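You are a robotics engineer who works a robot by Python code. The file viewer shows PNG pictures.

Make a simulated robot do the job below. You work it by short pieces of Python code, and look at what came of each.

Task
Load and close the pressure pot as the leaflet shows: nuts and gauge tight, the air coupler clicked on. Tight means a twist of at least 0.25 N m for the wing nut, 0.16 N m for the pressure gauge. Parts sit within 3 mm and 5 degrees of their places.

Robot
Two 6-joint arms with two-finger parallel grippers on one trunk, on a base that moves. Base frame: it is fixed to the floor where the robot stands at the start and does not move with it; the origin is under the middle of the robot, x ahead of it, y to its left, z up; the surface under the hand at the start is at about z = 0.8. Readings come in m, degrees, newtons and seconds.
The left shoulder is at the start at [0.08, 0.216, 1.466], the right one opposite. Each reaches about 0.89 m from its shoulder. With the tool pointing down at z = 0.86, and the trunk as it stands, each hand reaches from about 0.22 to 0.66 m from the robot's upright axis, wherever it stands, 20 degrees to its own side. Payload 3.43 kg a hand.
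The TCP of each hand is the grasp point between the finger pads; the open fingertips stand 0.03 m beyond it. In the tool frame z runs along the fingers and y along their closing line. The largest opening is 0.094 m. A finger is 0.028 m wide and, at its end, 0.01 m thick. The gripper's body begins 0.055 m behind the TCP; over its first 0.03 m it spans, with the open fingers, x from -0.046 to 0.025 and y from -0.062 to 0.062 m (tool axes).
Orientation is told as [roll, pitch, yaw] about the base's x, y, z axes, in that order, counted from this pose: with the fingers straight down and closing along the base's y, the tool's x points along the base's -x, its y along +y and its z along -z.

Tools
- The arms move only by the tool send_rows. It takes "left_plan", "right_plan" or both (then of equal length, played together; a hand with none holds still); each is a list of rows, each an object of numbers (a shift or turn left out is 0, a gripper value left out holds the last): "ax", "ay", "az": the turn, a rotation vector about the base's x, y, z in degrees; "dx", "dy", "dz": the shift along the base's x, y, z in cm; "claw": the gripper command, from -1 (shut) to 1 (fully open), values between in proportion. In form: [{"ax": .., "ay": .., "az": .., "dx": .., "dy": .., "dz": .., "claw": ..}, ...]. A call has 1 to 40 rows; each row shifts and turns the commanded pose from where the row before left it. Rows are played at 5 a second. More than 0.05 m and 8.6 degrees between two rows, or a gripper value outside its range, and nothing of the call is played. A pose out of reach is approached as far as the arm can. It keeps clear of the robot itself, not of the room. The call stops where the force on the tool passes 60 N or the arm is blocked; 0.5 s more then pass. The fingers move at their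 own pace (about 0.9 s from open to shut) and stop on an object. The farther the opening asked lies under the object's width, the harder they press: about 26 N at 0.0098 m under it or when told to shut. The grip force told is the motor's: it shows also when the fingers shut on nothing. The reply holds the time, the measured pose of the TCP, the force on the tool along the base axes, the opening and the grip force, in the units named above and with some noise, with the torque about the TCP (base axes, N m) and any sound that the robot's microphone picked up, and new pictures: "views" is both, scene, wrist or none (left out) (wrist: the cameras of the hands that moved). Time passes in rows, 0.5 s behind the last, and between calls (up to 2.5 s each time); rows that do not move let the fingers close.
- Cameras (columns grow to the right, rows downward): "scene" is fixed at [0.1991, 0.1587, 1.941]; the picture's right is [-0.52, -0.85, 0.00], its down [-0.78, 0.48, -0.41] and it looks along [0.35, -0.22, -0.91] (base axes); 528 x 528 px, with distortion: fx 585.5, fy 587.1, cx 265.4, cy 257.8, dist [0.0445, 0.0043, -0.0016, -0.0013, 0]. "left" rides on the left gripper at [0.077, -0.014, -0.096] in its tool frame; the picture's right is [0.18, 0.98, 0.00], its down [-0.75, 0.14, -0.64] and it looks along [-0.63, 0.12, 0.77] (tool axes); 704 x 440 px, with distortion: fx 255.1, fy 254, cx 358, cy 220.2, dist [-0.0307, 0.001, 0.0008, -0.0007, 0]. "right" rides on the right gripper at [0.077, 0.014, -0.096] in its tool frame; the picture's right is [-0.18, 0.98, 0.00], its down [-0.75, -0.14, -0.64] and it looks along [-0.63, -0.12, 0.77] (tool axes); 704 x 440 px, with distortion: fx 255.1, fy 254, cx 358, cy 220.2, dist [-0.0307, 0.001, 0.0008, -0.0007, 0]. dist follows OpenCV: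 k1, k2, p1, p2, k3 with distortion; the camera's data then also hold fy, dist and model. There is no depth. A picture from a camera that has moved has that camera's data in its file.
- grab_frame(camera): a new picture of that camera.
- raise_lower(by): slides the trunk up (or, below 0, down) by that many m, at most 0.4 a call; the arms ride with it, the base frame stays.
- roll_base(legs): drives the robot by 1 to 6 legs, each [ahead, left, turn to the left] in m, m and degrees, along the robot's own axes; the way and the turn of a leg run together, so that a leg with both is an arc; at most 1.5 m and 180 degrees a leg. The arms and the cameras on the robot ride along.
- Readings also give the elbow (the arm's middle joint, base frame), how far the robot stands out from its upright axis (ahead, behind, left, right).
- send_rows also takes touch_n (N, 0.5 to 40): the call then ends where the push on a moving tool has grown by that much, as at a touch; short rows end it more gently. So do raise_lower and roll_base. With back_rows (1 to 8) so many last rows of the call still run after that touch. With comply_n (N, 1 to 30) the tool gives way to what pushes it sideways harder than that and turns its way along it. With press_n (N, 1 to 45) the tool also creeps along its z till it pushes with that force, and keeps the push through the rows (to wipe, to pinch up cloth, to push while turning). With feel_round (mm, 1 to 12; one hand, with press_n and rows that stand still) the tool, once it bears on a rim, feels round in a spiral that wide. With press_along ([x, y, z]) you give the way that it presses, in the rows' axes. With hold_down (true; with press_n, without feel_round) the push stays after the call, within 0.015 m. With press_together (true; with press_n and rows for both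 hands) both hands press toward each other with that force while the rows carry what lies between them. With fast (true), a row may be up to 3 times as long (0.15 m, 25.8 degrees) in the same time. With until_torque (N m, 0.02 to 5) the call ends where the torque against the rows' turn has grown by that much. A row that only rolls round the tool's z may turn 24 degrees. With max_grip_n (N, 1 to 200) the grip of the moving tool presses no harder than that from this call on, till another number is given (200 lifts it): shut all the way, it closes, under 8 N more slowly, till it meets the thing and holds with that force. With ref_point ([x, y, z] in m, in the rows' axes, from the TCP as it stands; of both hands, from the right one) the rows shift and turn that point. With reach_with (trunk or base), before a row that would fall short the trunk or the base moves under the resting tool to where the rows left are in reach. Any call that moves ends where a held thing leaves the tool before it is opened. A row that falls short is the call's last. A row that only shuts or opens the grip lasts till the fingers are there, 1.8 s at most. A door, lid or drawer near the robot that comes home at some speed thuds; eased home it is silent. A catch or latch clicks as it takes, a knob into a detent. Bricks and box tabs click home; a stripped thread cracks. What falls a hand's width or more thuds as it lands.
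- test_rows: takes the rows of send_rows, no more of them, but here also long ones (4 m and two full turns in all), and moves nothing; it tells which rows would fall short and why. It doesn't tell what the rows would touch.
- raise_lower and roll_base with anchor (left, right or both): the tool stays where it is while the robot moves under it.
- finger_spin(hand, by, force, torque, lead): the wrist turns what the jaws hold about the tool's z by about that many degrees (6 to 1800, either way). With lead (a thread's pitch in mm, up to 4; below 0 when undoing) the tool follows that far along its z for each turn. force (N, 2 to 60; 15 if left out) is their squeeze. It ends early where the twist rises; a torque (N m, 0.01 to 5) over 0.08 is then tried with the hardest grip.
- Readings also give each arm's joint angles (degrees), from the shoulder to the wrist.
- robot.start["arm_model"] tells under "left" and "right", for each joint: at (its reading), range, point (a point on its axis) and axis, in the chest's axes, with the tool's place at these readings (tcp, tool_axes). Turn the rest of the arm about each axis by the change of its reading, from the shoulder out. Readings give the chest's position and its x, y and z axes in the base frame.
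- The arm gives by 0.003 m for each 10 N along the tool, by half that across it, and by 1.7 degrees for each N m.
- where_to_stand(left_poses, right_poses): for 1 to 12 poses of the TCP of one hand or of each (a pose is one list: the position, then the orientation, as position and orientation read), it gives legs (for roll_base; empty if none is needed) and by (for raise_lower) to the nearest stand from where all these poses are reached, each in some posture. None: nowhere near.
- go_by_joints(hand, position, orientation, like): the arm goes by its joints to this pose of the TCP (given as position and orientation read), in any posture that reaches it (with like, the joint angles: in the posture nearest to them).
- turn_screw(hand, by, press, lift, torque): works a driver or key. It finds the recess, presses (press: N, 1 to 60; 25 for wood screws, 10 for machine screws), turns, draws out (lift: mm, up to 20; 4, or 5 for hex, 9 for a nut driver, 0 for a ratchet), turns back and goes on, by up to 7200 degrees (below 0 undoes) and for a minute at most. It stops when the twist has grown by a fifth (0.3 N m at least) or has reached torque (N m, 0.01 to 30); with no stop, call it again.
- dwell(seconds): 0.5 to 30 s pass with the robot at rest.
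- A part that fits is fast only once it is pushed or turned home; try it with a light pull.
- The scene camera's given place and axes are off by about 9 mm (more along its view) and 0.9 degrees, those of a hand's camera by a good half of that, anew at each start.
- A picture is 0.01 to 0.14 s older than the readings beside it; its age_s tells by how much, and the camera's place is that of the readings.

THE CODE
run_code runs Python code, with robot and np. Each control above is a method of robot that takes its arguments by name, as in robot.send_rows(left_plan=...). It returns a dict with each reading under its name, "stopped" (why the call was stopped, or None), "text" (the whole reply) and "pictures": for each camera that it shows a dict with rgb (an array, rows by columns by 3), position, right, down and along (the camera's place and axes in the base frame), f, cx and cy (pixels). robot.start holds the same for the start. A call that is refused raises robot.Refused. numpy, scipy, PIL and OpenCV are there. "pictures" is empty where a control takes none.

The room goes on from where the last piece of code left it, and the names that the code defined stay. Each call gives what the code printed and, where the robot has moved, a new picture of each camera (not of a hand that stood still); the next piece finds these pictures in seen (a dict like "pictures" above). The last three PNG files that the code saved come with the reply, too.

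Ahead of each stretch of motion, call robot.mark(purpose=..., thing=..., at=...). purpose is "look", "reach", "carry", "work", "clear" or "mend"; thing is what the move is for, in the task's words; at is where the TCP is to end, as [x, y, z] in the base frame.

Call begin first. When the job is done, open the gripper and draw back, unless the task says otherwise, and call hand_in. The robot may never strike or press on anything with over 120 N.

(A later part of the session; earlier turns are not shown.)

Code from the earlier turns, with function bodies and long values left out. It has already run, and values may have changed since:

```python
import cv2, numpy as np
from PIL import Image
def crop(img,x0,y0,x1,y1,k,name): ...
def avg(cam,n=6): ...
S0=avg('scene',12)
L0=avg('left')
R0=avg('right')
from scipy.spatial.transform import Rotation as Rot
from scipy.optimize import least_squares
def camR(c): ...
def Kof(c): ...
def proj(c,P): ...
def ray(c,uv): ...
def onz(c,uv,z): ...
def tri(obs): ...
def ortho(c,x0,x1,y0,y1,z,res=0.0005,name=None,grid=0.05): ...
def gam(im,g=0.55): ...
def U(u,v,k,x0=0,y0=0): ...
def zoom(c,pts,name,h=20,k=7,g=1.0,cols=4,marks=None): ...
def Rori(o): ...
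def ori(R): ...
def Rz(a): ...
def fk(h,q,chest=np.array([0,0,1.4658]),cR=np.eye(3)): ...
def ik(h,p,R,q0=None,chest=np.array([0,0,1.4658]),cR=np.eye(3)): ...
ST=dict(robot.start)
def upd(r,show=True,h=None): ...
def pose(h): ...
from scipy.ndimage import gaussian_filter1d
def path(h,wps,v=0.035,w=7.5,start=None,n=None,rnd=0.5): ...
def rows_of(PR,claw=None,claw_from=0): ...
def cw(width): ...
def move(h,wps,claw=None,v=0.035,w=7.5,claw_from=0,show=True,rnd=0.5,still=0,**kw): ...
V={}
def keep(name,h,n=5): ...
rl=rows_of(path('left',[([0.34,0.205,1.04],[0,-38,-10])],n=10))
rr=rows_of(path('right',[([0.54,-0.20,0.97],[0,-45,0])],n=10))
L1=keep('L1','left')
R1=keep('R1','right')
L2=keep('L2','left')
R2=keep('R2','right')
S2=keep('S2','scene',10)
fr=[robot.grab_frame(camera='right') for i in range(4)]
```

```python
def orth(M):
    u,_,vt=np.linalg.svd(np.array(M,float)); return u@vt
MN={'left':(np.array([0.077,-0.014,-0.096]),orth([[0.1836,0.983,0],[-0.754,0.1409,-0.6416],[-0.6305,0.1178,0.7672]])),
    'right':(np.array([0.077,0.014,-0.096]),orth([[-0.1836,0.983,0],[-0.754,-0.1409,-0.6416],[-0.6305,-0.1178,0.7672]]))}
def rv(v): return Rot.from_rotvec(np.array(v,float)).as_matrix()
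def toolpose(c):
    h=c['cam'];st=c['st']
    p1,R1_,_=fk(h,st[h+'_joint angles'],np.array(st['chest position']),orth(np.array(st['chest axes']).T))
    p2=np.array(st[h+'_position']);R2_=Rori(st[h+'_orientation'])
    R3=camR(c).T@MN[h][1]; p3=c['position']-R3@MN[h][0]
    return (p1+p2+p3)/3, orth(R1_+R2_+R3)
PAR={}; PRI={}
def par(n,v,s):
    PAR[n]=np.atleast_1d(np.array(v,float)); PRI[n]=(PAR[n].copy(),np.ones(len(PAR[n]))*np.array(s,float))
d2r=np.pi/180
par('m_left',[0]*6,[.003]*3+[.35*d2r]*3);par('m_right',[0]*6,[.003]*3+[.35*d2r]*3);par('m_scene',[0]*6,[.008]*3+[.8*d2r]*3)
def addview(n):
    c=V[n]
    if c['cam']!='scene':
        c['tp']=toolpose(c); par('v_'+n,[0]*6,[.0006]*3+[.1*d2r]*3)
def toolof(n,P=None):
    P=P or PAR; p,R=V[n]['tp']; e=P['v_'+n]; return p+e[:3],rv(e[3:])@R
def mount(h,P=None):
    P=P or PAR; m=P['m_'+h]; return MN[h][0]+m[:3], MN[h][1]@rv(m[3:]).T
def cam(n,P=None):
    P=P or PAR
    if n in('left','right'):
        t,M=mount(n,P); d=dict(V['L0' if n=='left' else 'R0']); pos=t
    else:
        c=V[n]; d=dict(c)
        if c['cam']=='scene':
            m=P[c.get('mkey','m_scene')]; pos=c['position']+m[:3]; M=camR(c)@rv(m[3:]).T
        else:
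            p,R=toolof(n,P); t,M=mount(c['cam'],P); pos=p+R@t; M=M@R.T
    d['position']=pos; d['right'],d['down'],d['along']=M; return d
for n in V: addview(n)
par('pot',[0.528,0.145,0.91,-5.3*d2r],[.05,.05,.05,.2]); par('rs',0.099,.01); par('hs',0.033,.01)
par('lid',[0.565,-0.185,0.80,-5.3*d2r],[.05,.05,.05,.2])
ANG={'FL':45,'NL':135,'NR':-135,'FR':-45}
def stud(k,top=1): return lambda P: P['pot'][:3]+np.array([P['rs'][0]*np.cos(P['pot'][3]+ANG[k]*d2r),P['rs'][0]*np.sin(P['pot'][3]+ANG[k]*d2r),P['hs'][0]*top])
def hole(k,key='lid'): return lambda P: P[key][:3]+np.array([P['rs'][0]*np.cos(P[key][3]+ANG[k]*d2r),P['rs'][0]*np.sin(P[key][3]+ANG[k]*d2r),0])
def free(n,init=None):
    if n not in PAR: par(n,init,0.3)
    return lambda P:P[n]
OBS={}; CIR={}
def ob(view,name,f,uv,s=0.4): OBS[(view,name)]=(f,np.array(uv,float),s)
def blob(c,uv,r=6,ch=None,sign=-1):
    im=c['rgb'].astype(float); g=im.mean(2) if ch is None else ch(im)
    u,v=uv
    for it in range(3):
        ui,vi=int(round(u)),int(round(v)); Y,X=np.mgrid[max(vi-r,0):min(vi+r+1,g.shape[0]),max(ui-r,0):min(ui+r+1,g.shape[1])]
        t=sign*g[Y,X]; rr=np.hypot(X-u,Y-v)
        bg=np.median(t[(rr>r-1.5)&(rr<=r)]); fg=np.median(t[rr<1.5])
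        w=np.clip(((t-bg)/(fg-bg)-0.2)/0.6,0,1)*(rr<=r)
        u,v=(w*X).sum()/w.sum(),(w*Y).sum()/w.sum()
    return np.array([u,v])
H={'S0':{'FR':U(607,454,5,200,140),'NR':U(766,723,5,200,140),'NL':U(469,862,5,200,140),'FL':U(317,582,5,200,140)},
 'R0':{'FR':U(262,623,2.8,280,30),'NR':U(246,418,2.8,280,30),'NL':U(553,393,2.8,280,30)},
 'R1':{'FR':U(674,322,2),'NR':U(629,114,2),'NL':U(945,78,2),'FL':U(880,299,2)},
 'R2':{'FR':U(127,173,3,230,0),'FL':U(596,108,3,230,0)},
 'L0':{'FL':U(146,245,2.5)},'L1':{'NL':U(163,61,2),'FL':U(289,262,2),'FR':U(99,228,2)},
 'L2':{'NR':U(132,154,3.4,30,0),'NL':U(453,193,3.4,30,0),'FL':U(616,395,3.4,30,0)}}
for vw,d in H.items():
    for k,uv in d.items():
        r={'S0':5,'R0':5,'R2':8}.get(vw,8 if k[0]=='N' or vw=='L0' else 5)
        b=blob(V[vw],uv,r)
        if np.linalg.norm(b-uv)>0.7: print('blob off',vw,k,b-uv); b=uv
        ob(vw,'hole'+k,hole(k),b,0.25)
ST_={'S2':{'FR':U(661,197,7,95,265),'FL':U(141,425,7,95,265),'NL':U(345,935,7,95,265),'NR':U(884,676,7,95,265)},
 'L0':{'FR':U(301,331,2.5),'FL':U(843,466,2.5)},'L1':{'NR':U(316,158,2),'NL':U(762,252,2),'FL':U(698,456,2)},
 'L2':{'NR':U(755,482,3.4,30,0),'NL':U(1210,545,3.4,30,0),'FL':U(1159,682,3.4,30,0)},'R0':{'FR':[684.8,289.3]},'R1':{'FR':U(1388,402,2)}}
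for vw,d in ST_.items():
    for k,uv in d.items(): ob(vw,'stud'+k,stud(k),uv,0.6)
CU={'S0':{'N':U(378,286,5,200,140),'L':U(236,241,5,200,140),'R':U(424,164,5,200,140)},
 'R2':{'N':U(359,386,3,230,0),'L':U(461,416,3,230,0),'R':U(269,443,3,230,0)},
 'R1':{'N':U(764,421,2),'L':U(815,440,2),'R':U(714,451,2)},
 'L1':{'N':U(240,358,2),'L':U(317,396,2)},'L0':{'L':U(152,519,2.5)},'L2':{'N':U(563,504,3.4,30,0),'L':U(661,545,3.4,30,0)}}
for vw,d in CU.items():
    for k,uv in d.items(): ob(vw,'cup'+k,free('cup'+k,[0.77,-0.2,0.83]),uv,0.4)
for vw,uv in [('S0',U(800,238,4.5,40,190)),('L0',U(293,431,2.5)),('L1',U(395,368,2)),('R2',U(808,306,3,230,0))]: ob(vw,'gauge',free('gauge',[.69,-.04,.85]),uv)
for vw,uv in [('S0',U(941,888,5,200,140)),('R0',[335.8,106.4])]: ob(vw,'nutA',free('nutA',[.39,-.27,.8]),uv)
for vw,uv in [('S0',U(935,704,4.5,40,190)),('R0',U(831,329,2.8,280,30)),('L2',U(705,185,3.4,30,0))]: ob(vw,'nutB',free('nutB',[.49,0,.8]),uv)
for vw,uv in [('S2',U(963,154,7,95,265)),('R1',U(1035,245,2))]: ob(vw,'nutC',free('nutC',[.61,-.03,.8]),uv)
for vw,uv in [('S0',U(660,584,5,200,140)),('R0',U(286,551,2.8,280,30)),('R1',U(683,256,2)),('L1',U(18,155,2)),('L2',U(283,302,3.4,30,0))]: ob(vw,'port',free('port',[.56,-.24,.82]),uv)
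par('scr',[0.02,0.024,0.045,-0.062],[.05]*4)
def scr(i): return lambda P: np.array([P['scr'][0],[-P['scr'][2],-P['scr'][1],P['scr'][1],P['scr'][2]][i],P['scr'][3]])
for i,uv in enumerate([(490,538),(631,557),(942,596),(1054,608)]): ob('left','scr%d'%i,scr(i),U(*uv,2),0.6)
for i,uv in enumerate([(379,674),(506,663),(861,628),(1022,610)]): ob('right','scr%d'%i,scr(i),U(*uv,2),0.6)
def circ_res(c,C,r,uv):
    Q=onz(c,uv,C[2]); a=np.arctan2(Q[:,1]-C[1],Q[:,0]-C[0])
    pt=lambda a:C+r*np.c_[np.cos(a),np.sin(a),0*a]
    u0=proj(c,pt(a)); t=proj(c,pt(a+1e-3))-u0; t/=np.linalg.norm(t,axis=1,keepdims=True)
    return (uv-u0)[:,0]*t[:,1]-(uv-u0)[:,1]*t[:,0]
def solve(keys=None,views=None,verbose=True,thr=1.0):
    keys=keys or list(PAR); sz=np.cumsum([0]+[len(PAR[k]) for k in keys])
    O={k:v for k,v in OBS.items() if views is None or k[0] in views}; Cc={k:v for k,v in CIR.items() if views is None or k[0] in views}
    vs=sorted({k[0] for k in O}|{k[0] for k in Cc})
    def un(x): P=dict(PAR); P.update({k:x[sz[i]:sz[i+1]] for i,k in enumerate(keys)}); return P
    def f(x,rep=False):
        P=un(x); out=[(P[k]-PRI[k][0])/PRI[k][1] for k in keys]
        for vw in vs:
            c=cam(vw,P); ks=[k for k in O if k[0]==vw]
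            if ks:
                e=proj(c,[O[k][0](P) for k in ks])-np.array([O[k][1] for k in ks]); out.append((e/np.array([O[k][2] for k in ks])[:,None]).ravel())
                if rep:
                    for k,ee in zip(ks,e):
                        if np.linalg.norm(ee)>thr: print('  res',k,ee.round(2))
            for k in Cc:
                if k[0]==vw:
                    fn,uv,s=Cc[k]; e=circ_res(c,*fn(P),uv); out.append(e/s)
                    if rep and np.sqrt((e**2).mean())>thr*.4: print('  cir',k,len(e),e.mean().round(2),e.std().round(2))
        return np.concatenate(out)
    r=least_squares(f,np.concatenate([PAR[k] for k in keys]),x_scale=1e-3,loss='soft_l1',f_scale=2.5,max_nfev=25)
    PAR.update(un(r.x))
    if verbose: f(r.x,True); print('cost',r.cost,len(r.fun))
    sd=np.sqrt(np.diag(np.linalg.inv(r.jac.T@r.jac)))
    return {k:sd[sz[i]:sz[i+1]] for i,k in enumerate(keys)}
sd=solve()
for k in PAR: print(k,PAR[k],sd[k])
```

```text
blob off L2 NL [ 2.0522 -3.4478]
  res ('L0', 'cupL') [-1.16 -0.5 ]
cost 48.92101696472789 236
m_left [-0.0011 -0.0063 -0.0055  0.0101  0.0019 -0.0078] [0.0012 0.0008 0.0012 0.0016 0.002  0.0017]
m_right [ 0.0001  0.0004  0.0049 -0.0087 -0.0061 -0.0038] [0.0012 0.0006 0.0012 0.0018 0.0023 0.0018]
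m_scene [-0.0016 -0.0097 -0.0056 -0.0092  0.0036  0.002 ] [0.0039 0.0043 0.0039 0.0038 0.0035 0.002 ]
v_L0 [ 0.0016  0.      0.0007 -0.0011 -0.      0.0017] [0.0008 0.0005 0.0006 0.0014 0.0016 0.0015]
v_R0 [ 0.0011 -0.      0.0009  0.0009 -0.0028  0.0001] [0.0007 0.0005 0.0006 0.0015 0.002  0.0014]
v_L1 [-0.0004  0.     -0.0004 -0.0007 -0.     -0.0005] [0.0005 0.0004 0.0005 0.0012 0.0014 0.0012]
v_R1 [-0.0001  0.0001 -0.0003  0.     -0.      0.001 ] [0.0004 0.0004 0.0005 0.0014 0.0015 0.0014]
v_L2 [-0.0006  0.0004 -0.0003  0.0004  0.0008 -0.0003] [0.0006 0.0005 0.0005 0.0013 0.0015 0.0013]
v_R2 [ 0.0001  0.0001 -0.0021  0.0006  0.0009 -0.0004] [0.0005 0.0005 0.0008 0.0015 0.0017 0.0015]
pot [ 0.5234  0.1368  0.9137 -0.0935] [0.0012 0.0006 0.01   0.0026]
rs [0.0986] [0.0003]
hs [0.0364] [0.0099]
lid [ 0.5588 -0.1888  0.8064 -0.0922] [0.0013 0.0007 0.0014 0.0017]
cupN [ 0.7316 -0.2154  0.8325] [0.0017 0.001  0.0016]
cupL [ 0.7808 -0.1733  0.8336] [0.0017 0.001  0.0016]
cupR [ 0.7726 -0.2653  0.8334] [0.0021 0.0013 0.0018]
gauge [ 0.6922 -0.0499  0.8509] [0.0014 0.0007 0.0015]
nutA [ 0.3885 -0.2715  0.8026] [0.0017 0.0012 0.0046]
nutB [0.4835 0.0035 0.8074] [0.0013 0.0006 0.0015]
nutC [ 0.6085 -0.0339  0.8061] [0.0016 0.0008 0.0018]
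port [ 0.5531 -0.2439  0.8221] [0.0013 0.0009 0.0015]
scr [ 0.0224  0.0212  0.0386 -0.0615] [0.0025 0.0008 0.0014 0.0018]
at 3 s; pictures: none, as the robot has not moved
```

```python
C={n:cam(n) for n in V}
print('shelf FR top corner',tri([(C['S0'],U(747,276,2.2)),(C['L2'],U(227,868,3.4,30,0))]))
print('shelf FR bottom corner',tri([(C['S0'],U(742,288,2.2)),(C['L2'],U(234,846,3.4,30,0))]))
def plane_line(c,uv1,uv2):
    n=np.cross(ray(c,uv1)[0],ray(c,uv2)[0]); return n/np.linalg.norm(n),c['position']
def hit(c,uv,pl):
    d=ray(c,uv); t=((pl[1]-c['position'])@pl[0])/(d@pl[0]); return c['position']+d*t[:,None]
pl=plane_line(C['S0'],U(171,516,2.2),U(742,288,2.2))
print('bottom edge',hit(C['R2'],[U(1083,958,3,230,0),U(1420,906,3,230,0)],pl),hit(C['L1'],[U(0,646,2),U(347,696,2)],pl))
def draw(c,circles=(),pts=(),box=None,k=3,name=None,g=1.0,lines=()):
    x0,y0,x1,y1=box or (0,0,c['rgb'].shape[1],c['rgb'].shape[0])
    im=cv2.resize(gam(c['rgb'],g)[y0:y1,x0:x1],None,fx=k,fy=k,interpolation=cv2.INTER_CUBIC)
    T=lambda P:((proj(c,P)-[x0,y0]+.5)*k-.5)
    for Cc,r in circles:
        a=np.linspace(0,2*np.pi,120 if r>0.03 else 24)
        for q in T(np.array(Cc)+r*np.c_[np.cos(a),np.sin(a),0*a]):
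            if abs(q).max()<5000: cv2.circle(im,(int(round(q[0])),int(round(q[1]))),1,(0,255,0),-1)
    for p in pts:
        q=T(p)[0]; cv2.drawMarker(im,(int(round(q[0])),int(round(q[1]))),(255,0,255),cv2.MARKER_CROSS,9,1)
    for a,b in lines:
        q=T(np.linspace(a,b,12)); cv2.polylines(im,[np.round(q).astype(np.int32)],False,(0,255,255),1)
    if name: Image.fromarray(im).save(name)
    return im
ortho(C['S2'],0.39,0.66,0.0,0.27,0.9137,0.0003,'a.png',0.02)
ortho(C['L1'],0.39,0.66,0.0,0.27,0.9137,0.0003,'b.png',0.02)
print('knob top',tri([(C['R2'],U(381,554,3,230,0)),(C['L2'],U(577,614,3.4,30,0)),(C['R1'],U(773,508,2)),(C['L1'],U(231,440,2))]))
print('knob bot',tri([(C['R2'],U(375,507,3,230,0)),(C['L2'],U(586,584,3.4,30,0)),(C['R1'],U(770,488,2)),(C['L1'],U(246,422,2))]))
print('stud base',tri([(C['L0'],U(388,289,2.5)),(C['R1'],U(1343,346,2)),(C['S2'],U(678,242,7,95,265))]))
tc=(PAR['cupL']+PAR['cupR'])/2; print(tc)
draw(C['R2'],[([tc[0],tc[1],0.802],0.069),([tc[0],tc[1],0.806],0.089),([tc[0],tc[1],0.806],0.077),([tc[0],tc[1],0.898],0.014)],[],(270,60,430,200),7,'c.png',0.7);
```

```text
shelf FR top corner (array([ 0.6686, -0.2989,  1.096 ]), array([0.0012, 0.0012]))
shelf FR bottom corner (array([ 0.6672, -0.2961,  1.0837]), array([0.0002, 0.0002]))
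bottom edge [[ 0.6965 -0.0011  1.0842]
 [ 0.7079  0.1199  1.0855]] [[ 0.6793 -0.1759  1.0836]
 [ 0.6983  0.015   1.0839]]
knob top (array([ 0.7766, -0.2192,  0.894 ]), array([0.0017, 0.0009, 0.0003, 0.001 ]))
knob bot (array([ 0.779 , -0.2196,  0.8717]), array([0.0001, 0.002 , 0.0022, 0.0003]))
stud base (array([0.5862, 0.061 , 0.9176]), array([0.0013, 0.0012, 0.0011]))
[ 0.7767 -0.2193  0.8335]
at 3 s; pictures: a.png, b.png, c.png
```

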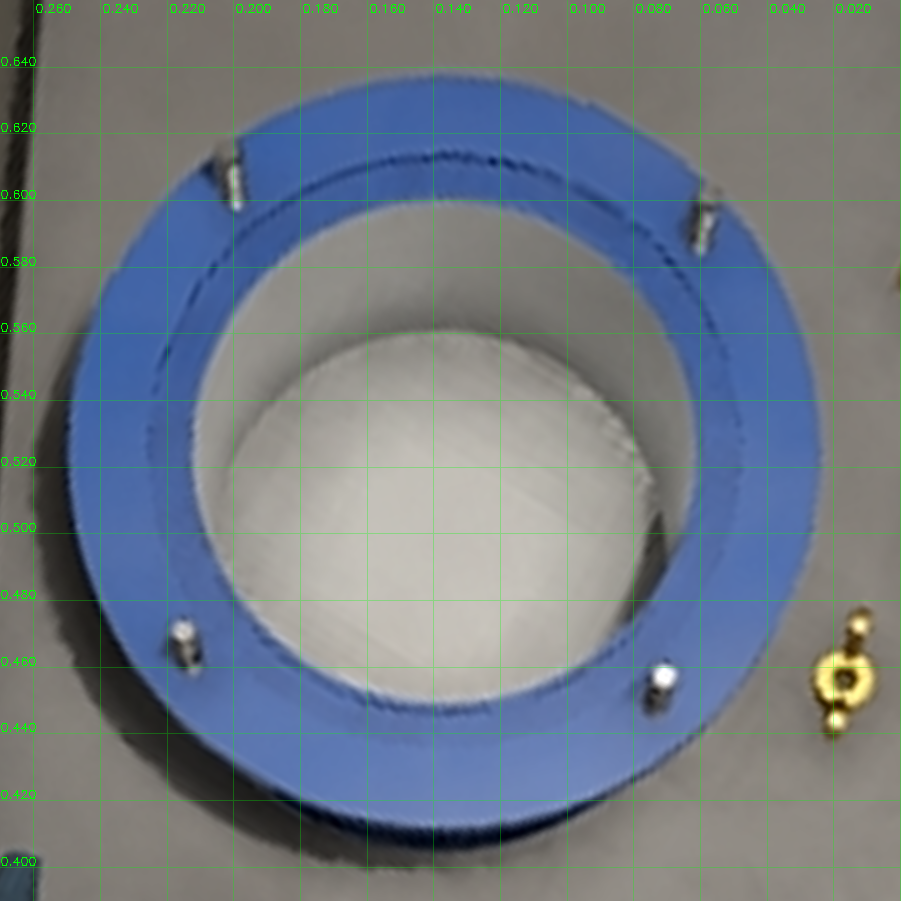

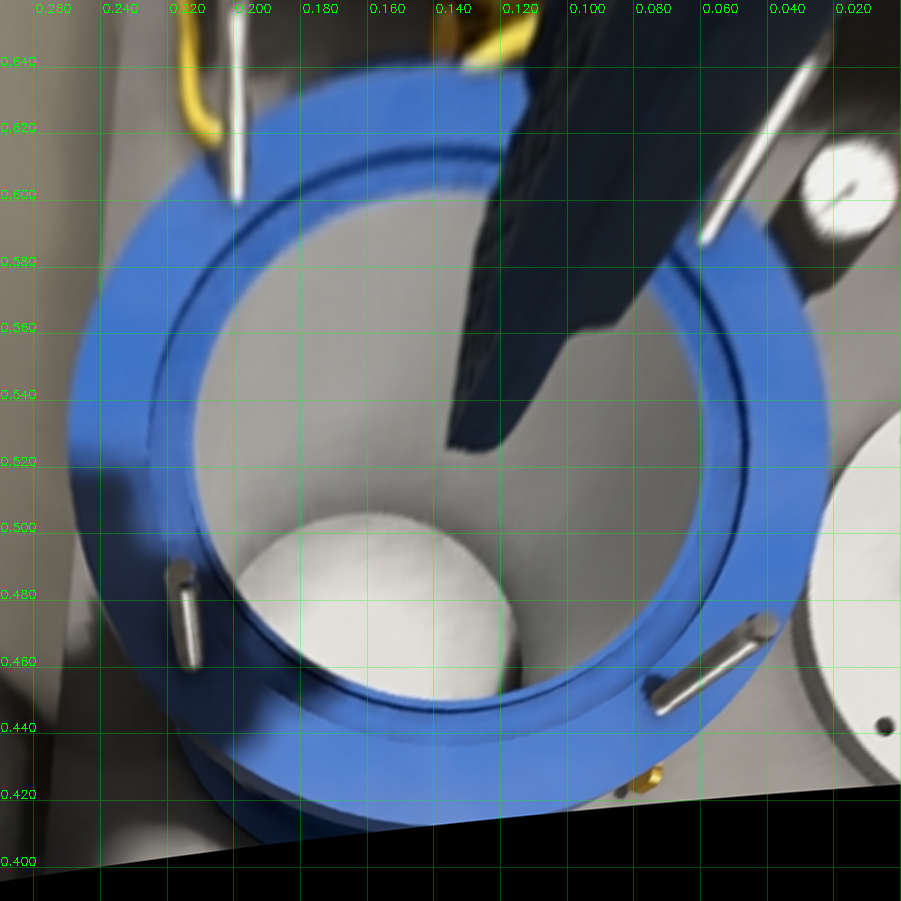

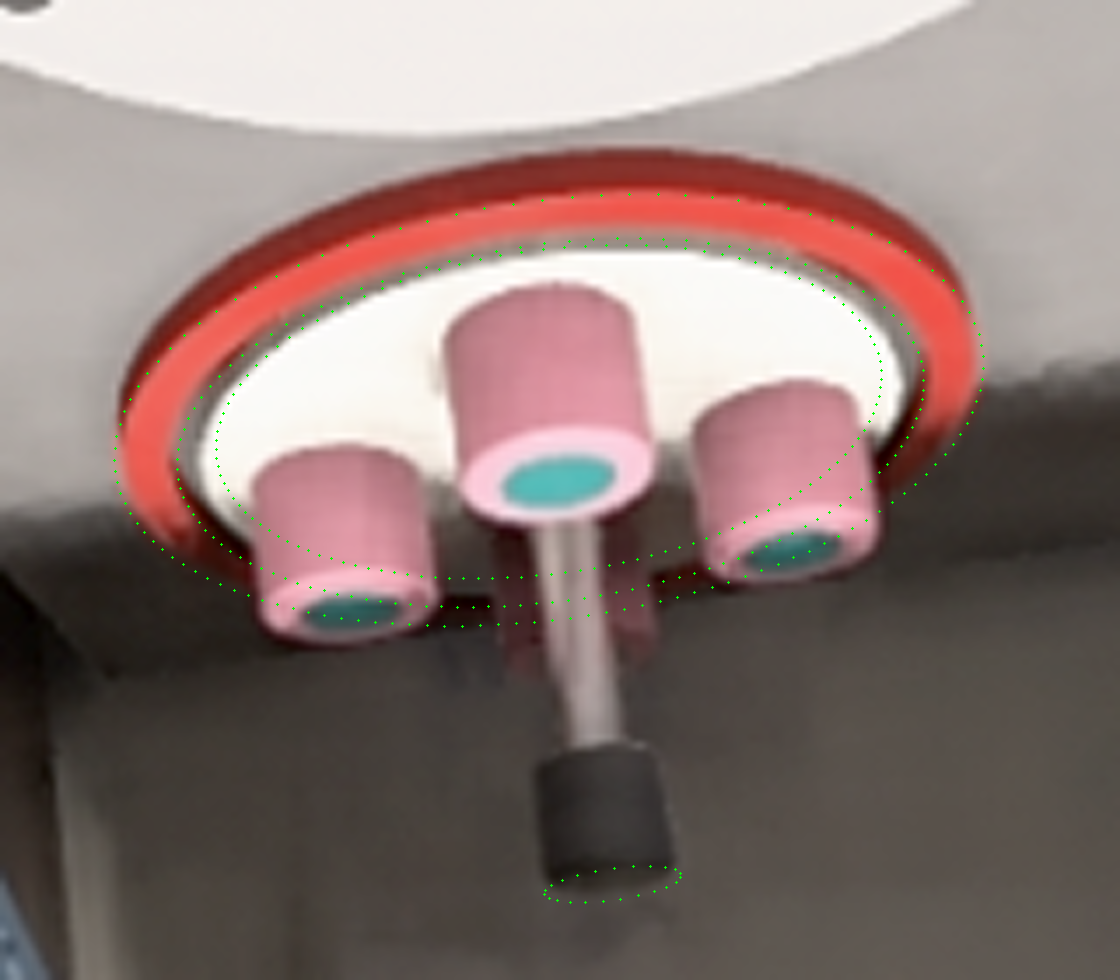

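```python
from scipy.ndimage import map_coordinates
def samp(c,uv):
    im=c['rgb'].astype(float); return np.stack([map_coordinates(im[...,k],[uv[...,1],uv[...,0]],order=1,mode='nearest') for k in range(3)],-1)
lum=lambda s:s.mean(-1)
blue=lambda s:s[...,2]-s[...,0]
red=lambda s:s[...,0]-s[...,1]
def edges(c,Cc,r,angs,ch=lum,sign=1,w=2.5,ming=4):
    a=np.radians(angs); Cc=np.array(Cc); pt=lambda a,r:Cc+r*np.c_[np.cos(a),np.sin(a),0*a]
    u0=proj(c,pt(a,r)); t=proj(c,pt(a+1e-3,r))-u0; t/=np.linalg.norm(t,axis=1,keepdims=True); n=np.c_[t[:,1],-t[:,0]]
    n*=np.sign(((proj(c,pt(a,r+1e-4))-u0)*n).sum(1))[:,None]
    s=np.arange(-w-1.5,w+1.51,0.1); uv=u0[:,None]+s[None,:,None]*n[:,None]
    g=gaussian_filter1d(ch(samp(c,uv)),5,axis=1,order=1)*10; g=g*sign if sign else abs(g)
    g[:,abs(s)>w]=-1e9; i=g.argmax(1); Hh,W=c['rgb'].shape[:2]
    ok=(g.max(1)>ming)&(abs(s[i])<w-0.15)&(u0[:,0]>3)&(u0[:,0]<W-4)&(u0[:,1]>3)&(u0[:,1]<Hh-4)
    out=uv[np.arange(len(a)),i]
    if c.get('cam') in FM: ok&=~FM[c['cam']][np.clip(out[:,1].astype(int),0,Hh-1),np.clip(out[:,0].astype(int),0,W-1)]
    return out[ok]
FM={}
for h,poly in [('left',[(250,880),(330,570),(385,455),(490,330),(545,283),(588,290),(588,400),(550,495),(900,540),(865,430),(900,348),(935,352),(1085,545),(1145,685),(1245,880)]),
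 ('right',[(230,880),(280,765),(335,590),(450,430),(515,362),(543,365),(578,435),(535,598),(930,552),(874,390),(878,302),(922,300),(990,358),(1112,500),(1193,645),(1255,880)])]:
    m=np.zeros((440,704),np.uint8); cv2.fillPoly(m,[np.array(poly,np.int32)//2],1); FM[h]=cv2.dilate(m,np.ones((7,7)))>0
par('rf',0.1125,.005); par('ri',0.075,.005); par('zfloor',0.806,.02); par('rl',0.1125,.005)
PAR['pot'][2]=0.917; PAR['hs'][0]=0.033
fl=lambda P:(P['pot'][:3],P['rf'][0]); inn=lambda P:(P['pot'][:3],P['ri'][0]); flo=lambda P:(np.r_[P['pot'][:2],P['zfloor']],P['ri'][0]); lidc=lambda P:(P['lid'][:3],P['rl'][0])
def farside(c,Cc,r,far=True,step=6,m=0.1):
    a=np.arange(0,360,step); nrm=np.c_[np.cos(a*d2r),np.sin(a*d2r)]; d=Cc[:2]+r*nrm-c['position'][:2]
    s=(nrm*d).sum(1)/np.linalg.norm(d,axis=1); return a[s>m] if far else a[s<-m]
def addc(vw,name,fn,ch,sign,angs=None,w=2.5,s=0.8,ming=4):
    c=cam(vw); Cc,r=fn(PAR)
    uv=edges(c,Cc,r,farside(c,Cc,r) if angs is None else angs,ch,sign,w,ming)
    if len(uv)>4: CIR[(vw,name)]=(fn,uv,s)
    return len(uv)
for it in range(2):
    for vw in ['S2','L0','L1','L2']:
        addc(vw,'flange',fl,blue,-1); addc(vw,'inner',inn,blue,1,np.arange(0,360,8))
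    for vw in ['R0','R1']: addc(vw,'flange',fl,blue,-1)
    addc('L0','floor',flo,lum,-1,np.arange(-100,40,8),w=4);addc('L1','floor',flo,lum,-1,np.arange(-90,40,8),w=4);addc('S2','floor',flo,lum,-1,np.arange(-20,70,8))
    for vw in ['S0','R0','R1','R2','L0','L1','L2']: addc(vw,'lid',lidc,lum,-1,ming=12)
    sd=solve(verbose=it==1)
for k in PAR:
    if k[:2]!='v_': print(k,PAR[k],sd[k])
c=cam('S2')
for h in ['right']:
    pts=fk(h,ST[h+'_joint angles'])[2]; p,R=toolof('R2')
    draw(c,[(pts[5],0.04)],[pts[5],pts[6],p,cam('R2')['position']],(280,200,440,330),7,'a.png',0.6)
pts=fk('left',V['L0']['st']['left_joint angles'])[2]
draw(cam('S0'),[(pts[5],0.04)],[pts[5],pts[6],cam('L0')['position']],(20,240,180,400),6,'b.png',0.6);
```

```text
res ('L1', 'studFL') [-0.86 -0.63]
  res ('L2', 'studNL') [0.02 1.18]
  cir ('R1', 'flange') 5 0.23 0.53
cost 44.47397784237269 702
m_left [ 0.0012 -0.0067 -0.0094  0.0112  0.001  -0.0062] [0.001  0.0007 0.001  0.0013 0.0015 0.0015]
m_right [ 0.0023  0.0009  0.0012 -0.0088 -0.0063 -0.003 ] [0.001  0.0005 0.001  0.0016 0.0018 0.0016]
m_scene [-0.0038 -0.0058 -0.0069 -0.0129  0.0037 -0.    ] [0.003  0.0029 0.003  0.0024 0.0027 0.0017]
pot [ 0.5196  0.1364  0.9205 -0.096 ] [0.001  0.0005 0.001  0.0023]
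rs [0.0983] [0.0003]
hs [0.033] [0.0003]
lid [ 0.5544 -0.1885  0.8102 -0.0939] [0.001  0.0006 0.0011 0.0015]
cupN [ 0.7262 -0.2151  0.8364] [0.0014 0.0009 0.0012]
cupL [ 0.7764 -0.173   0.8368] [0.0014 0.0008 0.0012]
cupR [ 0.7679 -0.2652  0.8368] [0.0018 0.0011 0.0015]
gauge [ 0.6875 -0.0503  0.8547] [0.0011 0.0006 0.0012]
nutA [ 0.3838 -0.2702  0.8099] [0.0014 0.001  0.004 ]
nutB [0.4795 0.0034 0.811 ] [0.0011 0.0005 0.0012]
nutC [ 0.6036 -0.0344  0.8106] [0.0013 0.0007 0.0015]
port [ 0.5485 -0.2433  0.826 ] [0.0011 0.0008 0.0012]
scr [ 0.0231  0.0218  0.0396 -0.0643] [0.002  0.0006 0.0012 0.0016]
rf [0.1118] [0.0003]
ri [0.0748] [0.0002]
zfloor [0.8107] [0.0012]
rl [0.1121] [0.0003]
at 3 s; pictures: a.png, b.png
```

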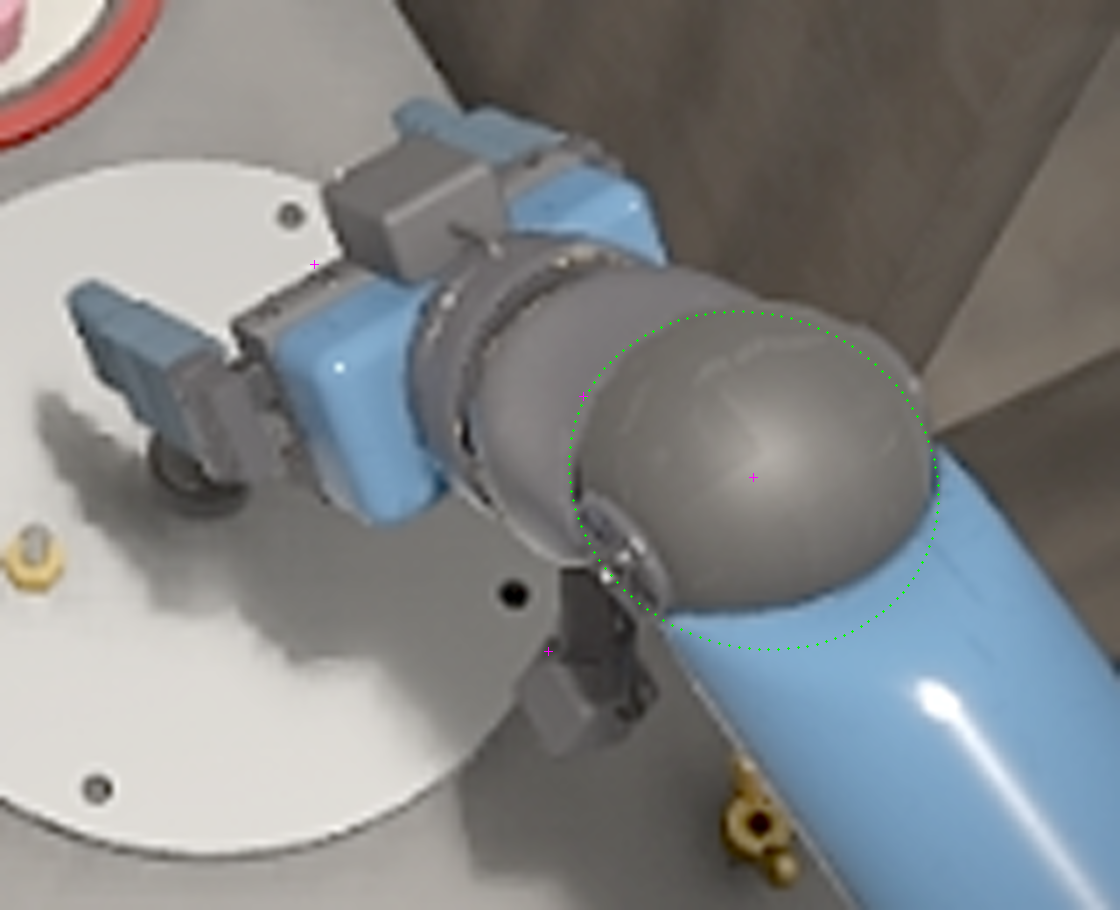

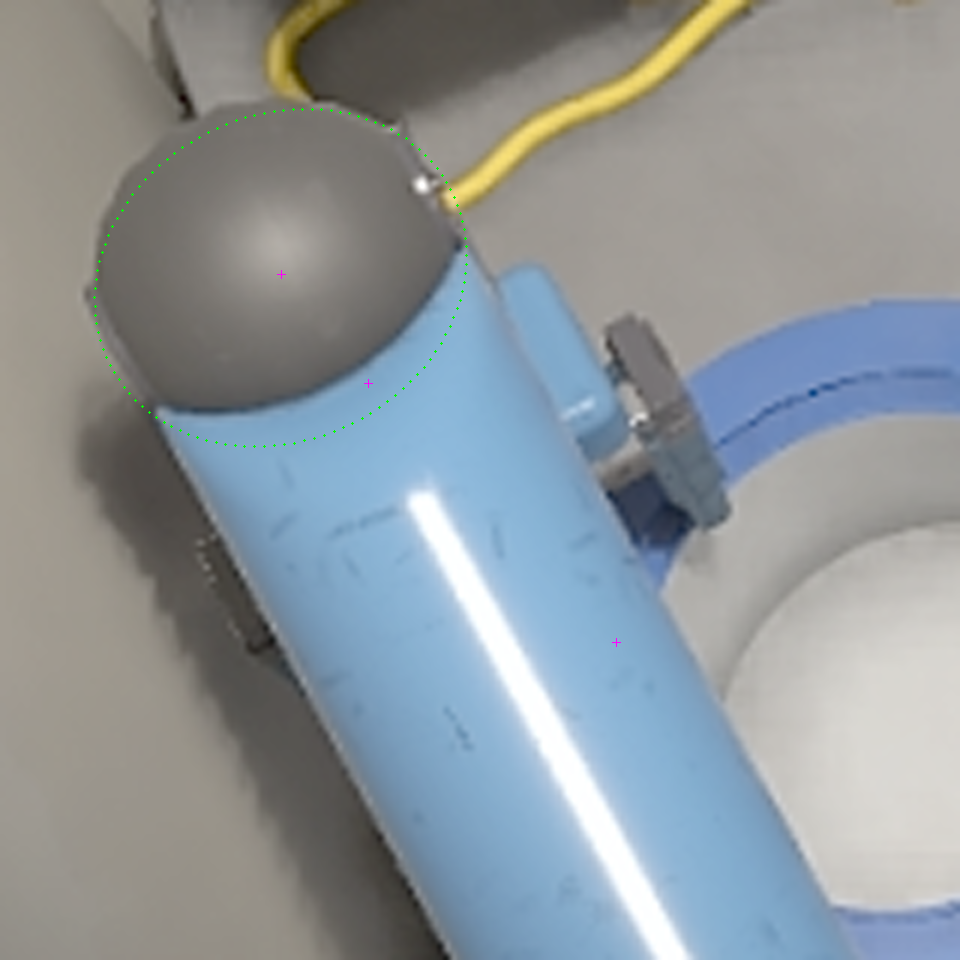

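```python
def padlines(wd=0.094):
    L=[]
    for s in(-1,1):
        y=s*wd/2
        L+=[([.014,y,.03],[-.014,y,.03]),([.014,y,.03],[.014,y,-.02]),([-.014,y,.03],[-.014,y,-.02])]
    return L
def toolcam(h,img):
    c=cam(h); c['rgb']=img['rgb']; return c
a=draw(toolcam('right',R0),box=(230,165,310,255),k=7,g=.7,lines=padlines());b=draw(toolcam('right',R0),box=(420,140,500,230),k=7,g=.7,lines=padlines())
c_=draw(toolcam('left',L0),box=(240,130,320,220),k=7,g=.7,lines=padlines());d=draw(toolcam('left',L0),box=(420,165,500,255),k=7,g=.7,lines=padlines())
Image.fromarray(np.vstack([np.hstack([a,b]),np.hstack([c_,d])])).save('a.png')
```

```text
at 3 s; pictures: a.png
```

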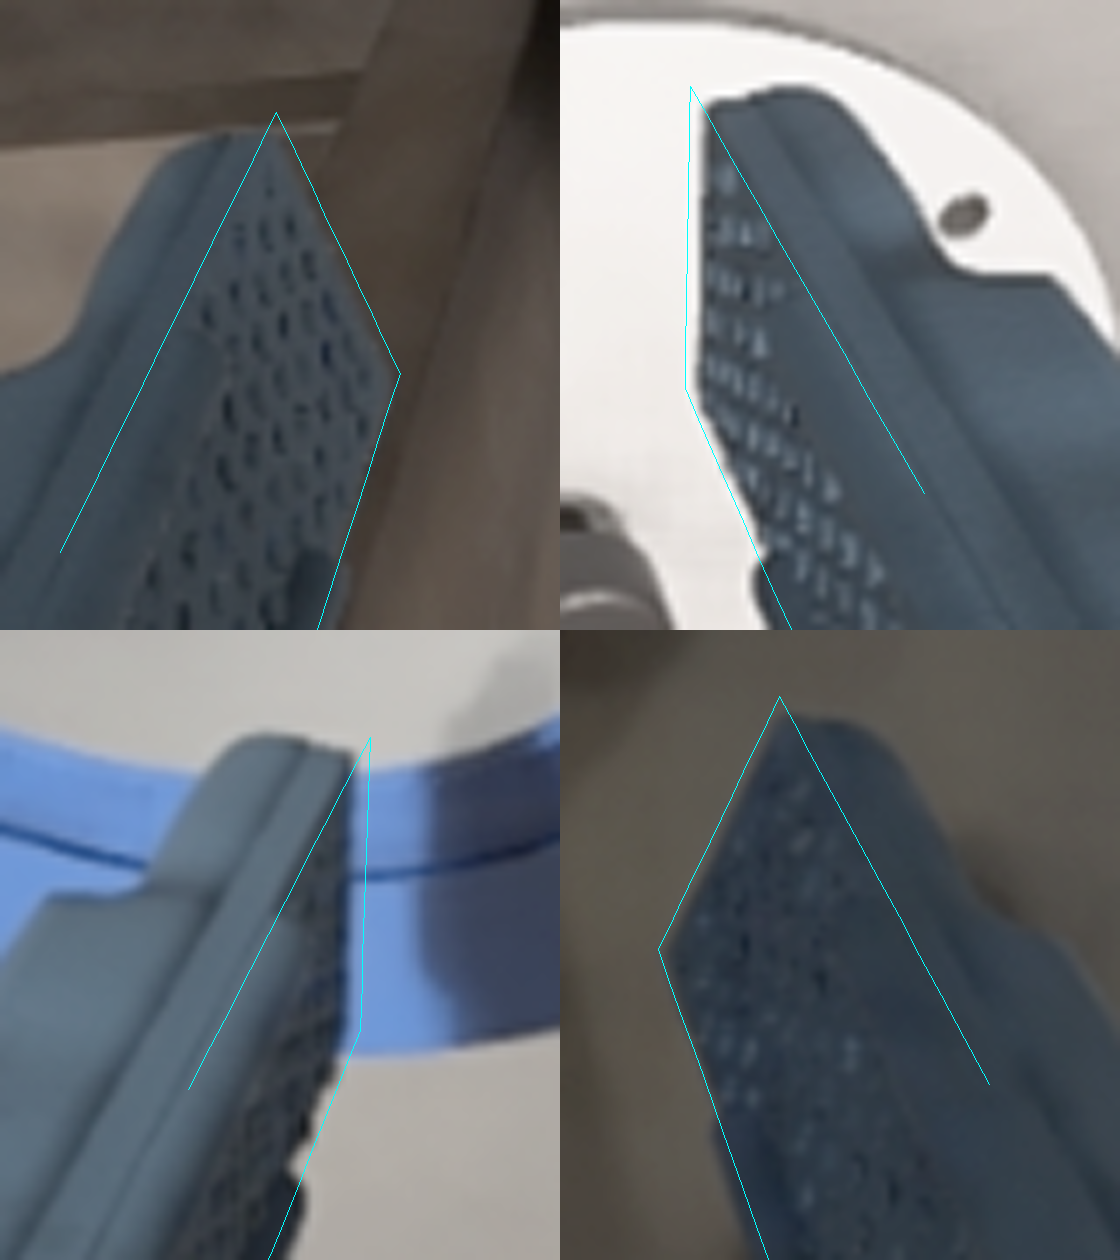

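```python
par('pad',[0.0135,0.047,0.03],[.0008,.0002,.0005])
def padc(sx,sy): return lambda P:P['pad']*[sx,sy,1]
for h,sx,sy,uv in [('right',1,-1,U(268,130,7,230,165)),('right',-1,-1,U(392,378,7,230,165)),('right',1,1,U(146,103,7,420,140)),('right',-1,1,U(138,400,7,420,140)),
 ('left',1,-1,U(353,123,7,240,130)),('left',-1,-1,U(347,410,7,240,130)),('left',1,1,U(224,85,7,420,165)),('left',-1,1,U(107,328,7,420,165))]:
    ob(h,'pad%d%d'%(sx,sy),padc(sx,sy),uv,0.4)
sd=solve()
for k in PAR: print(k,PAR[k],sd[k])
C={n:cam(n) for n in V}
pl=plane_line(C['S0'],U(171,516,2.2),U(742,288,2.2))
print('bottom edge',hit(C['R2'],[U(1083,958,3,230,0),U(1420,906,3,230,0)],pl),hit(C['L1'],[U(0,646,2),U(347,696,2)],pl))
print('knob top',tri([(C['R2'],U(381,554,3,230,0)),(C['L2'],U(577,614,3.4,30,0)),(C['R1'],U(773,508,2)),(C['L1'],U(231,440,2))]))
print('knob bot',tri([(C['R2'],U(375,507,3,230,0)),(C['L2'],U(586,584,3.4,30,0)),(C['R1'],U(770,488,2)),(C['L1'],U(246,422,2))]))
tc=(PAR['cupL']+PAR['cupR'])/2; print(tc, np.degrees(np.arctan2(*(PAR['cupL']-PAR['cupR'])[[1,0]]))-90)
ortho(C['S0'],0.66,0.88,-0.33,-0.11,0.807,0.00025,'a.png',0.02)
p,R=toolof('R2')
# hand outline in tool axes, from the scene picture
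for nme,uv,y in [('cam low',(556,757),.026),('cam back',(655,700),0.0),('cam front',(517,690),.026),('box',(382,212),.015),('box',(321,192),.015),('box',(478,158),-.015)]:
    print(nme,R.T@(hit(C['S2'],U(*uv,7,280,200),(R[:,1],p+R[:,1]*y))[0]-p))
```

```text
res ('L1', 'studFL') [-0.84 -0.62]
  res ('L2', 'studNL') [0.07 1.11]
  cir ('R1', 'flange') 5 0.22 0.55
cost 52.177248160845956 721
m_left [ 0.0011 -0.0063 -0.0075  0.0113  0.001  -0.006 ] [0.0004 0.0002 0.0007 0.0011 0.0014 0.0013]
m_right [ 0.0022  0.0006  0.0029 -0.0087 -0.0064 -0.0038] [0.0004 0.0002 0.0006 0.0012 0.0016 0.0013]
m_scene [-0.0033 -0.0051 -0.0083 -0.0134  0.0037  0.0001] [0.0028 0.0028 0.0023 0.0024 0.0027 0.0015]
v_L0 [ 0.0009 -0.0004  0.0003 -0.     -0.0001  0.001 ] [0.0005 0.0004 0.0004 0.0012 0.0014 0.0012]
v_R0 [ 0.0005  0.0002  0.0005  0.0008 -0.0012  0.0002] [0.0005 0.0005 0.0005 0.0013 0.0015 0.0013]
v_L1 [-0.0002 -0.0002 -0.0003 -0.0004  0.0004 -0.0008] [0.0004 0.0004 0.0004 0.001  0.0013 0.0011]
v_R1 [-0.0004  0.0001  0.0001  0.001   0.0002  0.0004] [0.0004 0.0004 0.0004 0.0013 0.0014 0.0013]
v_L2 [-0.0006  0.0002  0.0001 -0.0009 -0.0001  0.0005] [0.0005 0.0004 0.0004 0.0011 0.0013 0.0012]
v_R2 [-0.0001  0.0001 -0.0007  0.001   0.0006 -0.0008] [0.0005 0.0004 0.0005 0.0014 0.0016 0.0015]
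pot [ 0.5203  0.1365  0.919  -0.0957] [0.0006 0.0003 0.0006 0.0022]
rs [0.0983] [0.0002]
hs [0.033] [0.0003]
lid [ 0.5552 -0.1886  0.8086 -0.0936] [0.0007 0.0004 0.0007 0.0013]
cupN [ 0.7271 -0.2152  0.8348] [0.0011 0.0007 0.0009]
cupL [ 0.7773 -0.1731  0.8352] [0.0011 0.0007 0.0009]
cupR [ 0.7688 -0.2652  0.8351] [0.0016 0.0008 0.0012]
gauge [ 0.6884 -0.0503  0.853 ] [0.0009 0.0005 0.0008]
nutA [ 0.3846 -0.2705  0.808 ] [0.0012 0.0009 0.0038]
nutB [0.4802 0.0034 0.8093] [0.0008 0.0005 0.0009]
nutC [ 0.6043 -0.0344  0.8089] [0.0011 0.0007 0.0012]
port [ 0.5493 -0.2434  0.8244] [0.0008 0.0006 0.0008]
scr [ 0.0239  0.0214  0.039  -0.0632] [0.0005 0.0002 0.0004 0.0006]
rf [0.1118] [0.0002]
ri [0.0748] [0.0002]
zfloor [0.8092] [0.0009]
rl [0.1121] [0.0002]
pad [0.0135 0.0473 0.0295] [0.0001 0.0002 0.0005]
bottom edge [[ 0.6925 -0.0018  1.0853]
 [ 0.7038  0.1185  1.0866]] [[ 0.6751 -0.1756  1.0853]
 [ 0.694   0.015   1.0855]]
knob top (array([ 0.7721, -0.2191,  0.8961]), array([0.0014, 0.0009, 0.0005, 0.001 ]))
knob bot (array([ 0.7745, -0.2194,  0.8739]), array([0.0002, 0.0017, 0.002 , 0.0003]))
[ 0.773  -0.2192  0.8352] -5.239989308708857
cam low [ 0.1014  0.026  -0.1017]
cam back [ 0.0961 -0.     -0.1111]
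cam front [ 0.0844  0.026  -0.093 ]
box [-0.0468  0.015  -0.0913]
box [-0.0446  0.015  -0.0592]
box [-0.0444 -0.015  -0.0863]
at 3 s; pictures: a.png
```

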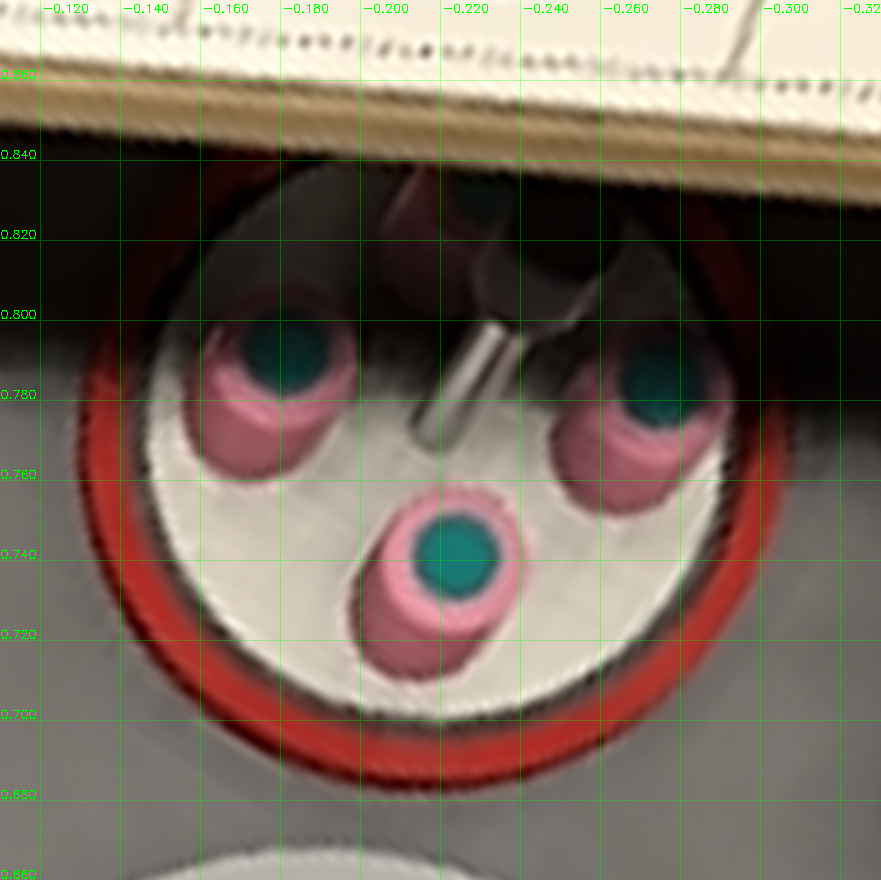

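```python
def pose(h):
    p1,R1_,_=fk(h,ST[h+'_joint angles'],np.array(ST['chest position']),orth(np.array(ST['chest axes']).T))
    return (p1+np.array(ST[h+'_position']))/2, orth(R1_+Rori(ST[h+'_orientation']))
YAW=-5.4
Rt=Rori([0,-46,YAW]); knob=np.array([0.773,-0.2192,0.885]); off=np.array([0.002,0,0.018])
g=knob-Rt@off; print(g)
robot.mark(purpose='reach',thing='mould tray',at=g.tolist())
move('right',[([0.675,-0.21,1.005],Rt)],claw=cw(0.06),show=False)
keep('R3','right')
upd(robot.raise_lower(by=-0.09))
keep('R4','right');keep('L3','left');keep('S3','scene')
print(V['S3']['position'])
```

```text
[ 0.7615 -0.2181  0.8989]
t: 6.4
left_position: [0.341, 0.2038, 0.9498]
left_orientation: [-0.3, -38.0, -9.7]
left_ft_force: [0.8, -0.2, -0.2]
left_wrist_torque: [-0.03, -0.01, 0.0]
left_grip_width: 0.0939
left_finger_force: 0.0
left_joint angles: [4.6, -35.1, 0.0, 141.4, 9.6, -69.5, -14.8]
right_position: [0.676, -0.2085, 0.9154]
right_orientation: [0.3, -46.0, -5.6]
right_ft_force: [1.4, 0.0, 0.1]
right_wrist_torque: [-0.01, 0.01, -0.04]
right_grip_width: 0.0596
right_finger_force: 0.0
right_joint angles: [-2.6, 15.0, 0.0, 85.6, -6.7, -55.0, 9.6]
robot x, y, heading: [-0.0011, 0.003, -0.1]
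chest position: [0.001, -0.0, 1.3751]
[0.1991 0.1587 1.941 ]
at 6 s; pictures: scene, right, left
```

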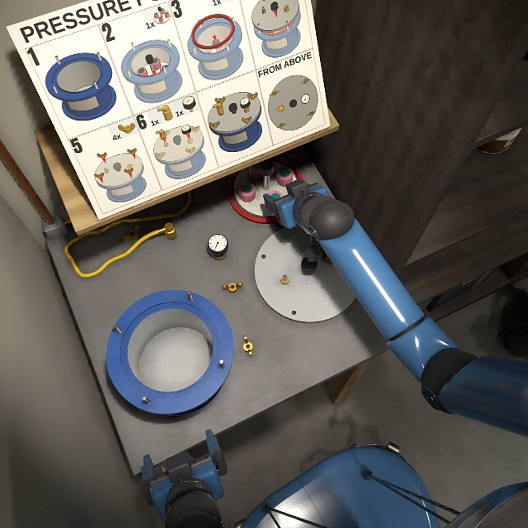

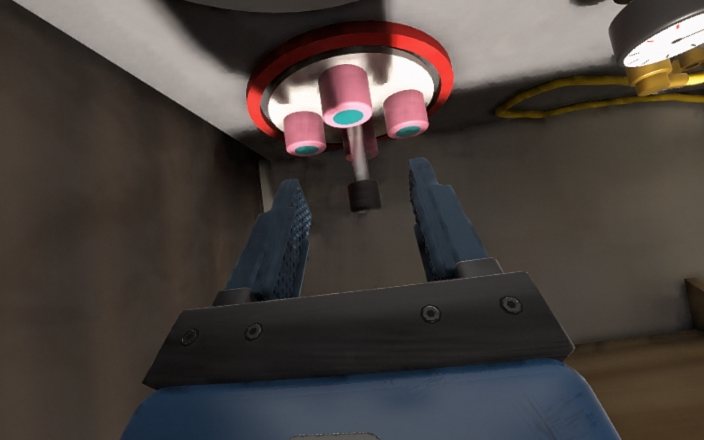

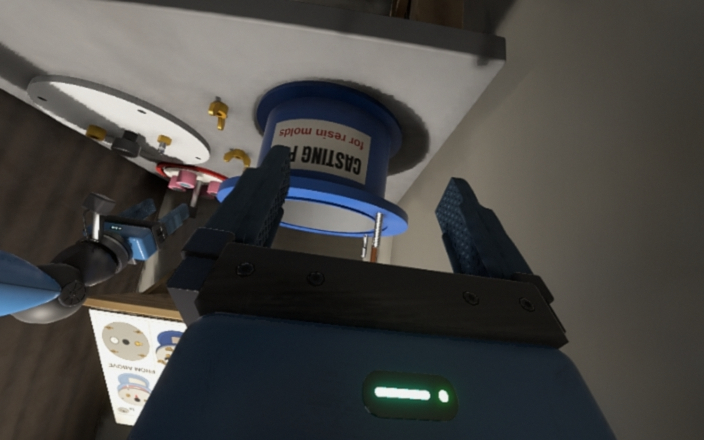

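```python
for n in ['R3','R4','L3']: addview(n)
def keep(name,h,n=5):
    c=avg(h,n); c['cam']=h; c['st']=dict(ST); V[name]=c; addview(name); return c
def segblob(c,uv,ch,r=25,frac=0.5):
    g=ch(c['rgb'].astype(float)); u,v=int(round(uv[0])),int(round(uv[1]))
    x0,y0=max(u-r,0),max(v-r,0); t=cv2.resize(g[y0:v+r+1,x0:u+r+1],None,fx=4,fy=4,interpolation=cv2.INTER_LINEAR)
    fg=g[v,u]; bg=np.percentile(t,25); m=(t>bg+frac*(fg-bg)).astype(np.uint8)
    n,lab=cv2.connectedComponents(m); mm=lab==lab[(v-y0)*4+2,(u-x0)*4+2]; Y,X=np.nonzero(mm)
    return np.array(U(X.mean(),Y.mean(),4,x0,y0))
teal=lambda s:s[...,1]-s[...,0]
for vw in ['R3','R4']:
    for k in 'NLR':
        uv=proj(cam(vw),PAR['cup'+k])[0]
        if uv[1]<8: continue
        b=segblob(V[vw],uv,teal,18); print(vw,k,uv,b-uv); ob(vw,'cup'+k,free('cup'+k),b,0.4)
par('ring',[0.7725,-0.2192,0.807],.01); par('rr',[0.088,0.079],.005); par('ztab',0.80,.01)
ro=lambda P:(P['ring'],P['rr'][0]); rin=lambda P:(P['ring'],P['rr'][1]); rb=lambda P:(np.r_[P['ring'][:2],P['ztab']],P['rr'][0])
a=draw(cam('R4'),[ro(PAR),rin(PAR),rb(PAR),([.773,-.2192,.896],.014),([.773,-.2192,.874],.014)],[],(235,5,470,225),5,'a.png',.7)
a=draw(cam('R3'),[ro(PAR),rin(PAR),rb(PAR),([.773,-.2192,.896],.014),([.773,-.2192,.874],.014)],[],(235,0,704,225),3,'b.png',.7)
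p,R=toolof('R4')
draw(cam('L3'),[],[p,cam('R4')['position'],p+R@[0.1,0.014,-0.1],p+R@[0,0,-.205]],(0,150,230,340),5,'c.png',.6);
```

```text
R3 L [392.6298  37.4974] [0.1753 1.325 ]
R3 R [295.3183  59.0603] [0.5148 1.295 ]
R4 N [347.2271 116.1463] [0.5551 0.614 ]
R4 L [408.1065 130.86  ] [1.0526 8.2013]
R4 R [305.8954 149.515 ] [0.6679 8.8433]
at 6 s; pictures: a.png, b.png, c.png
```

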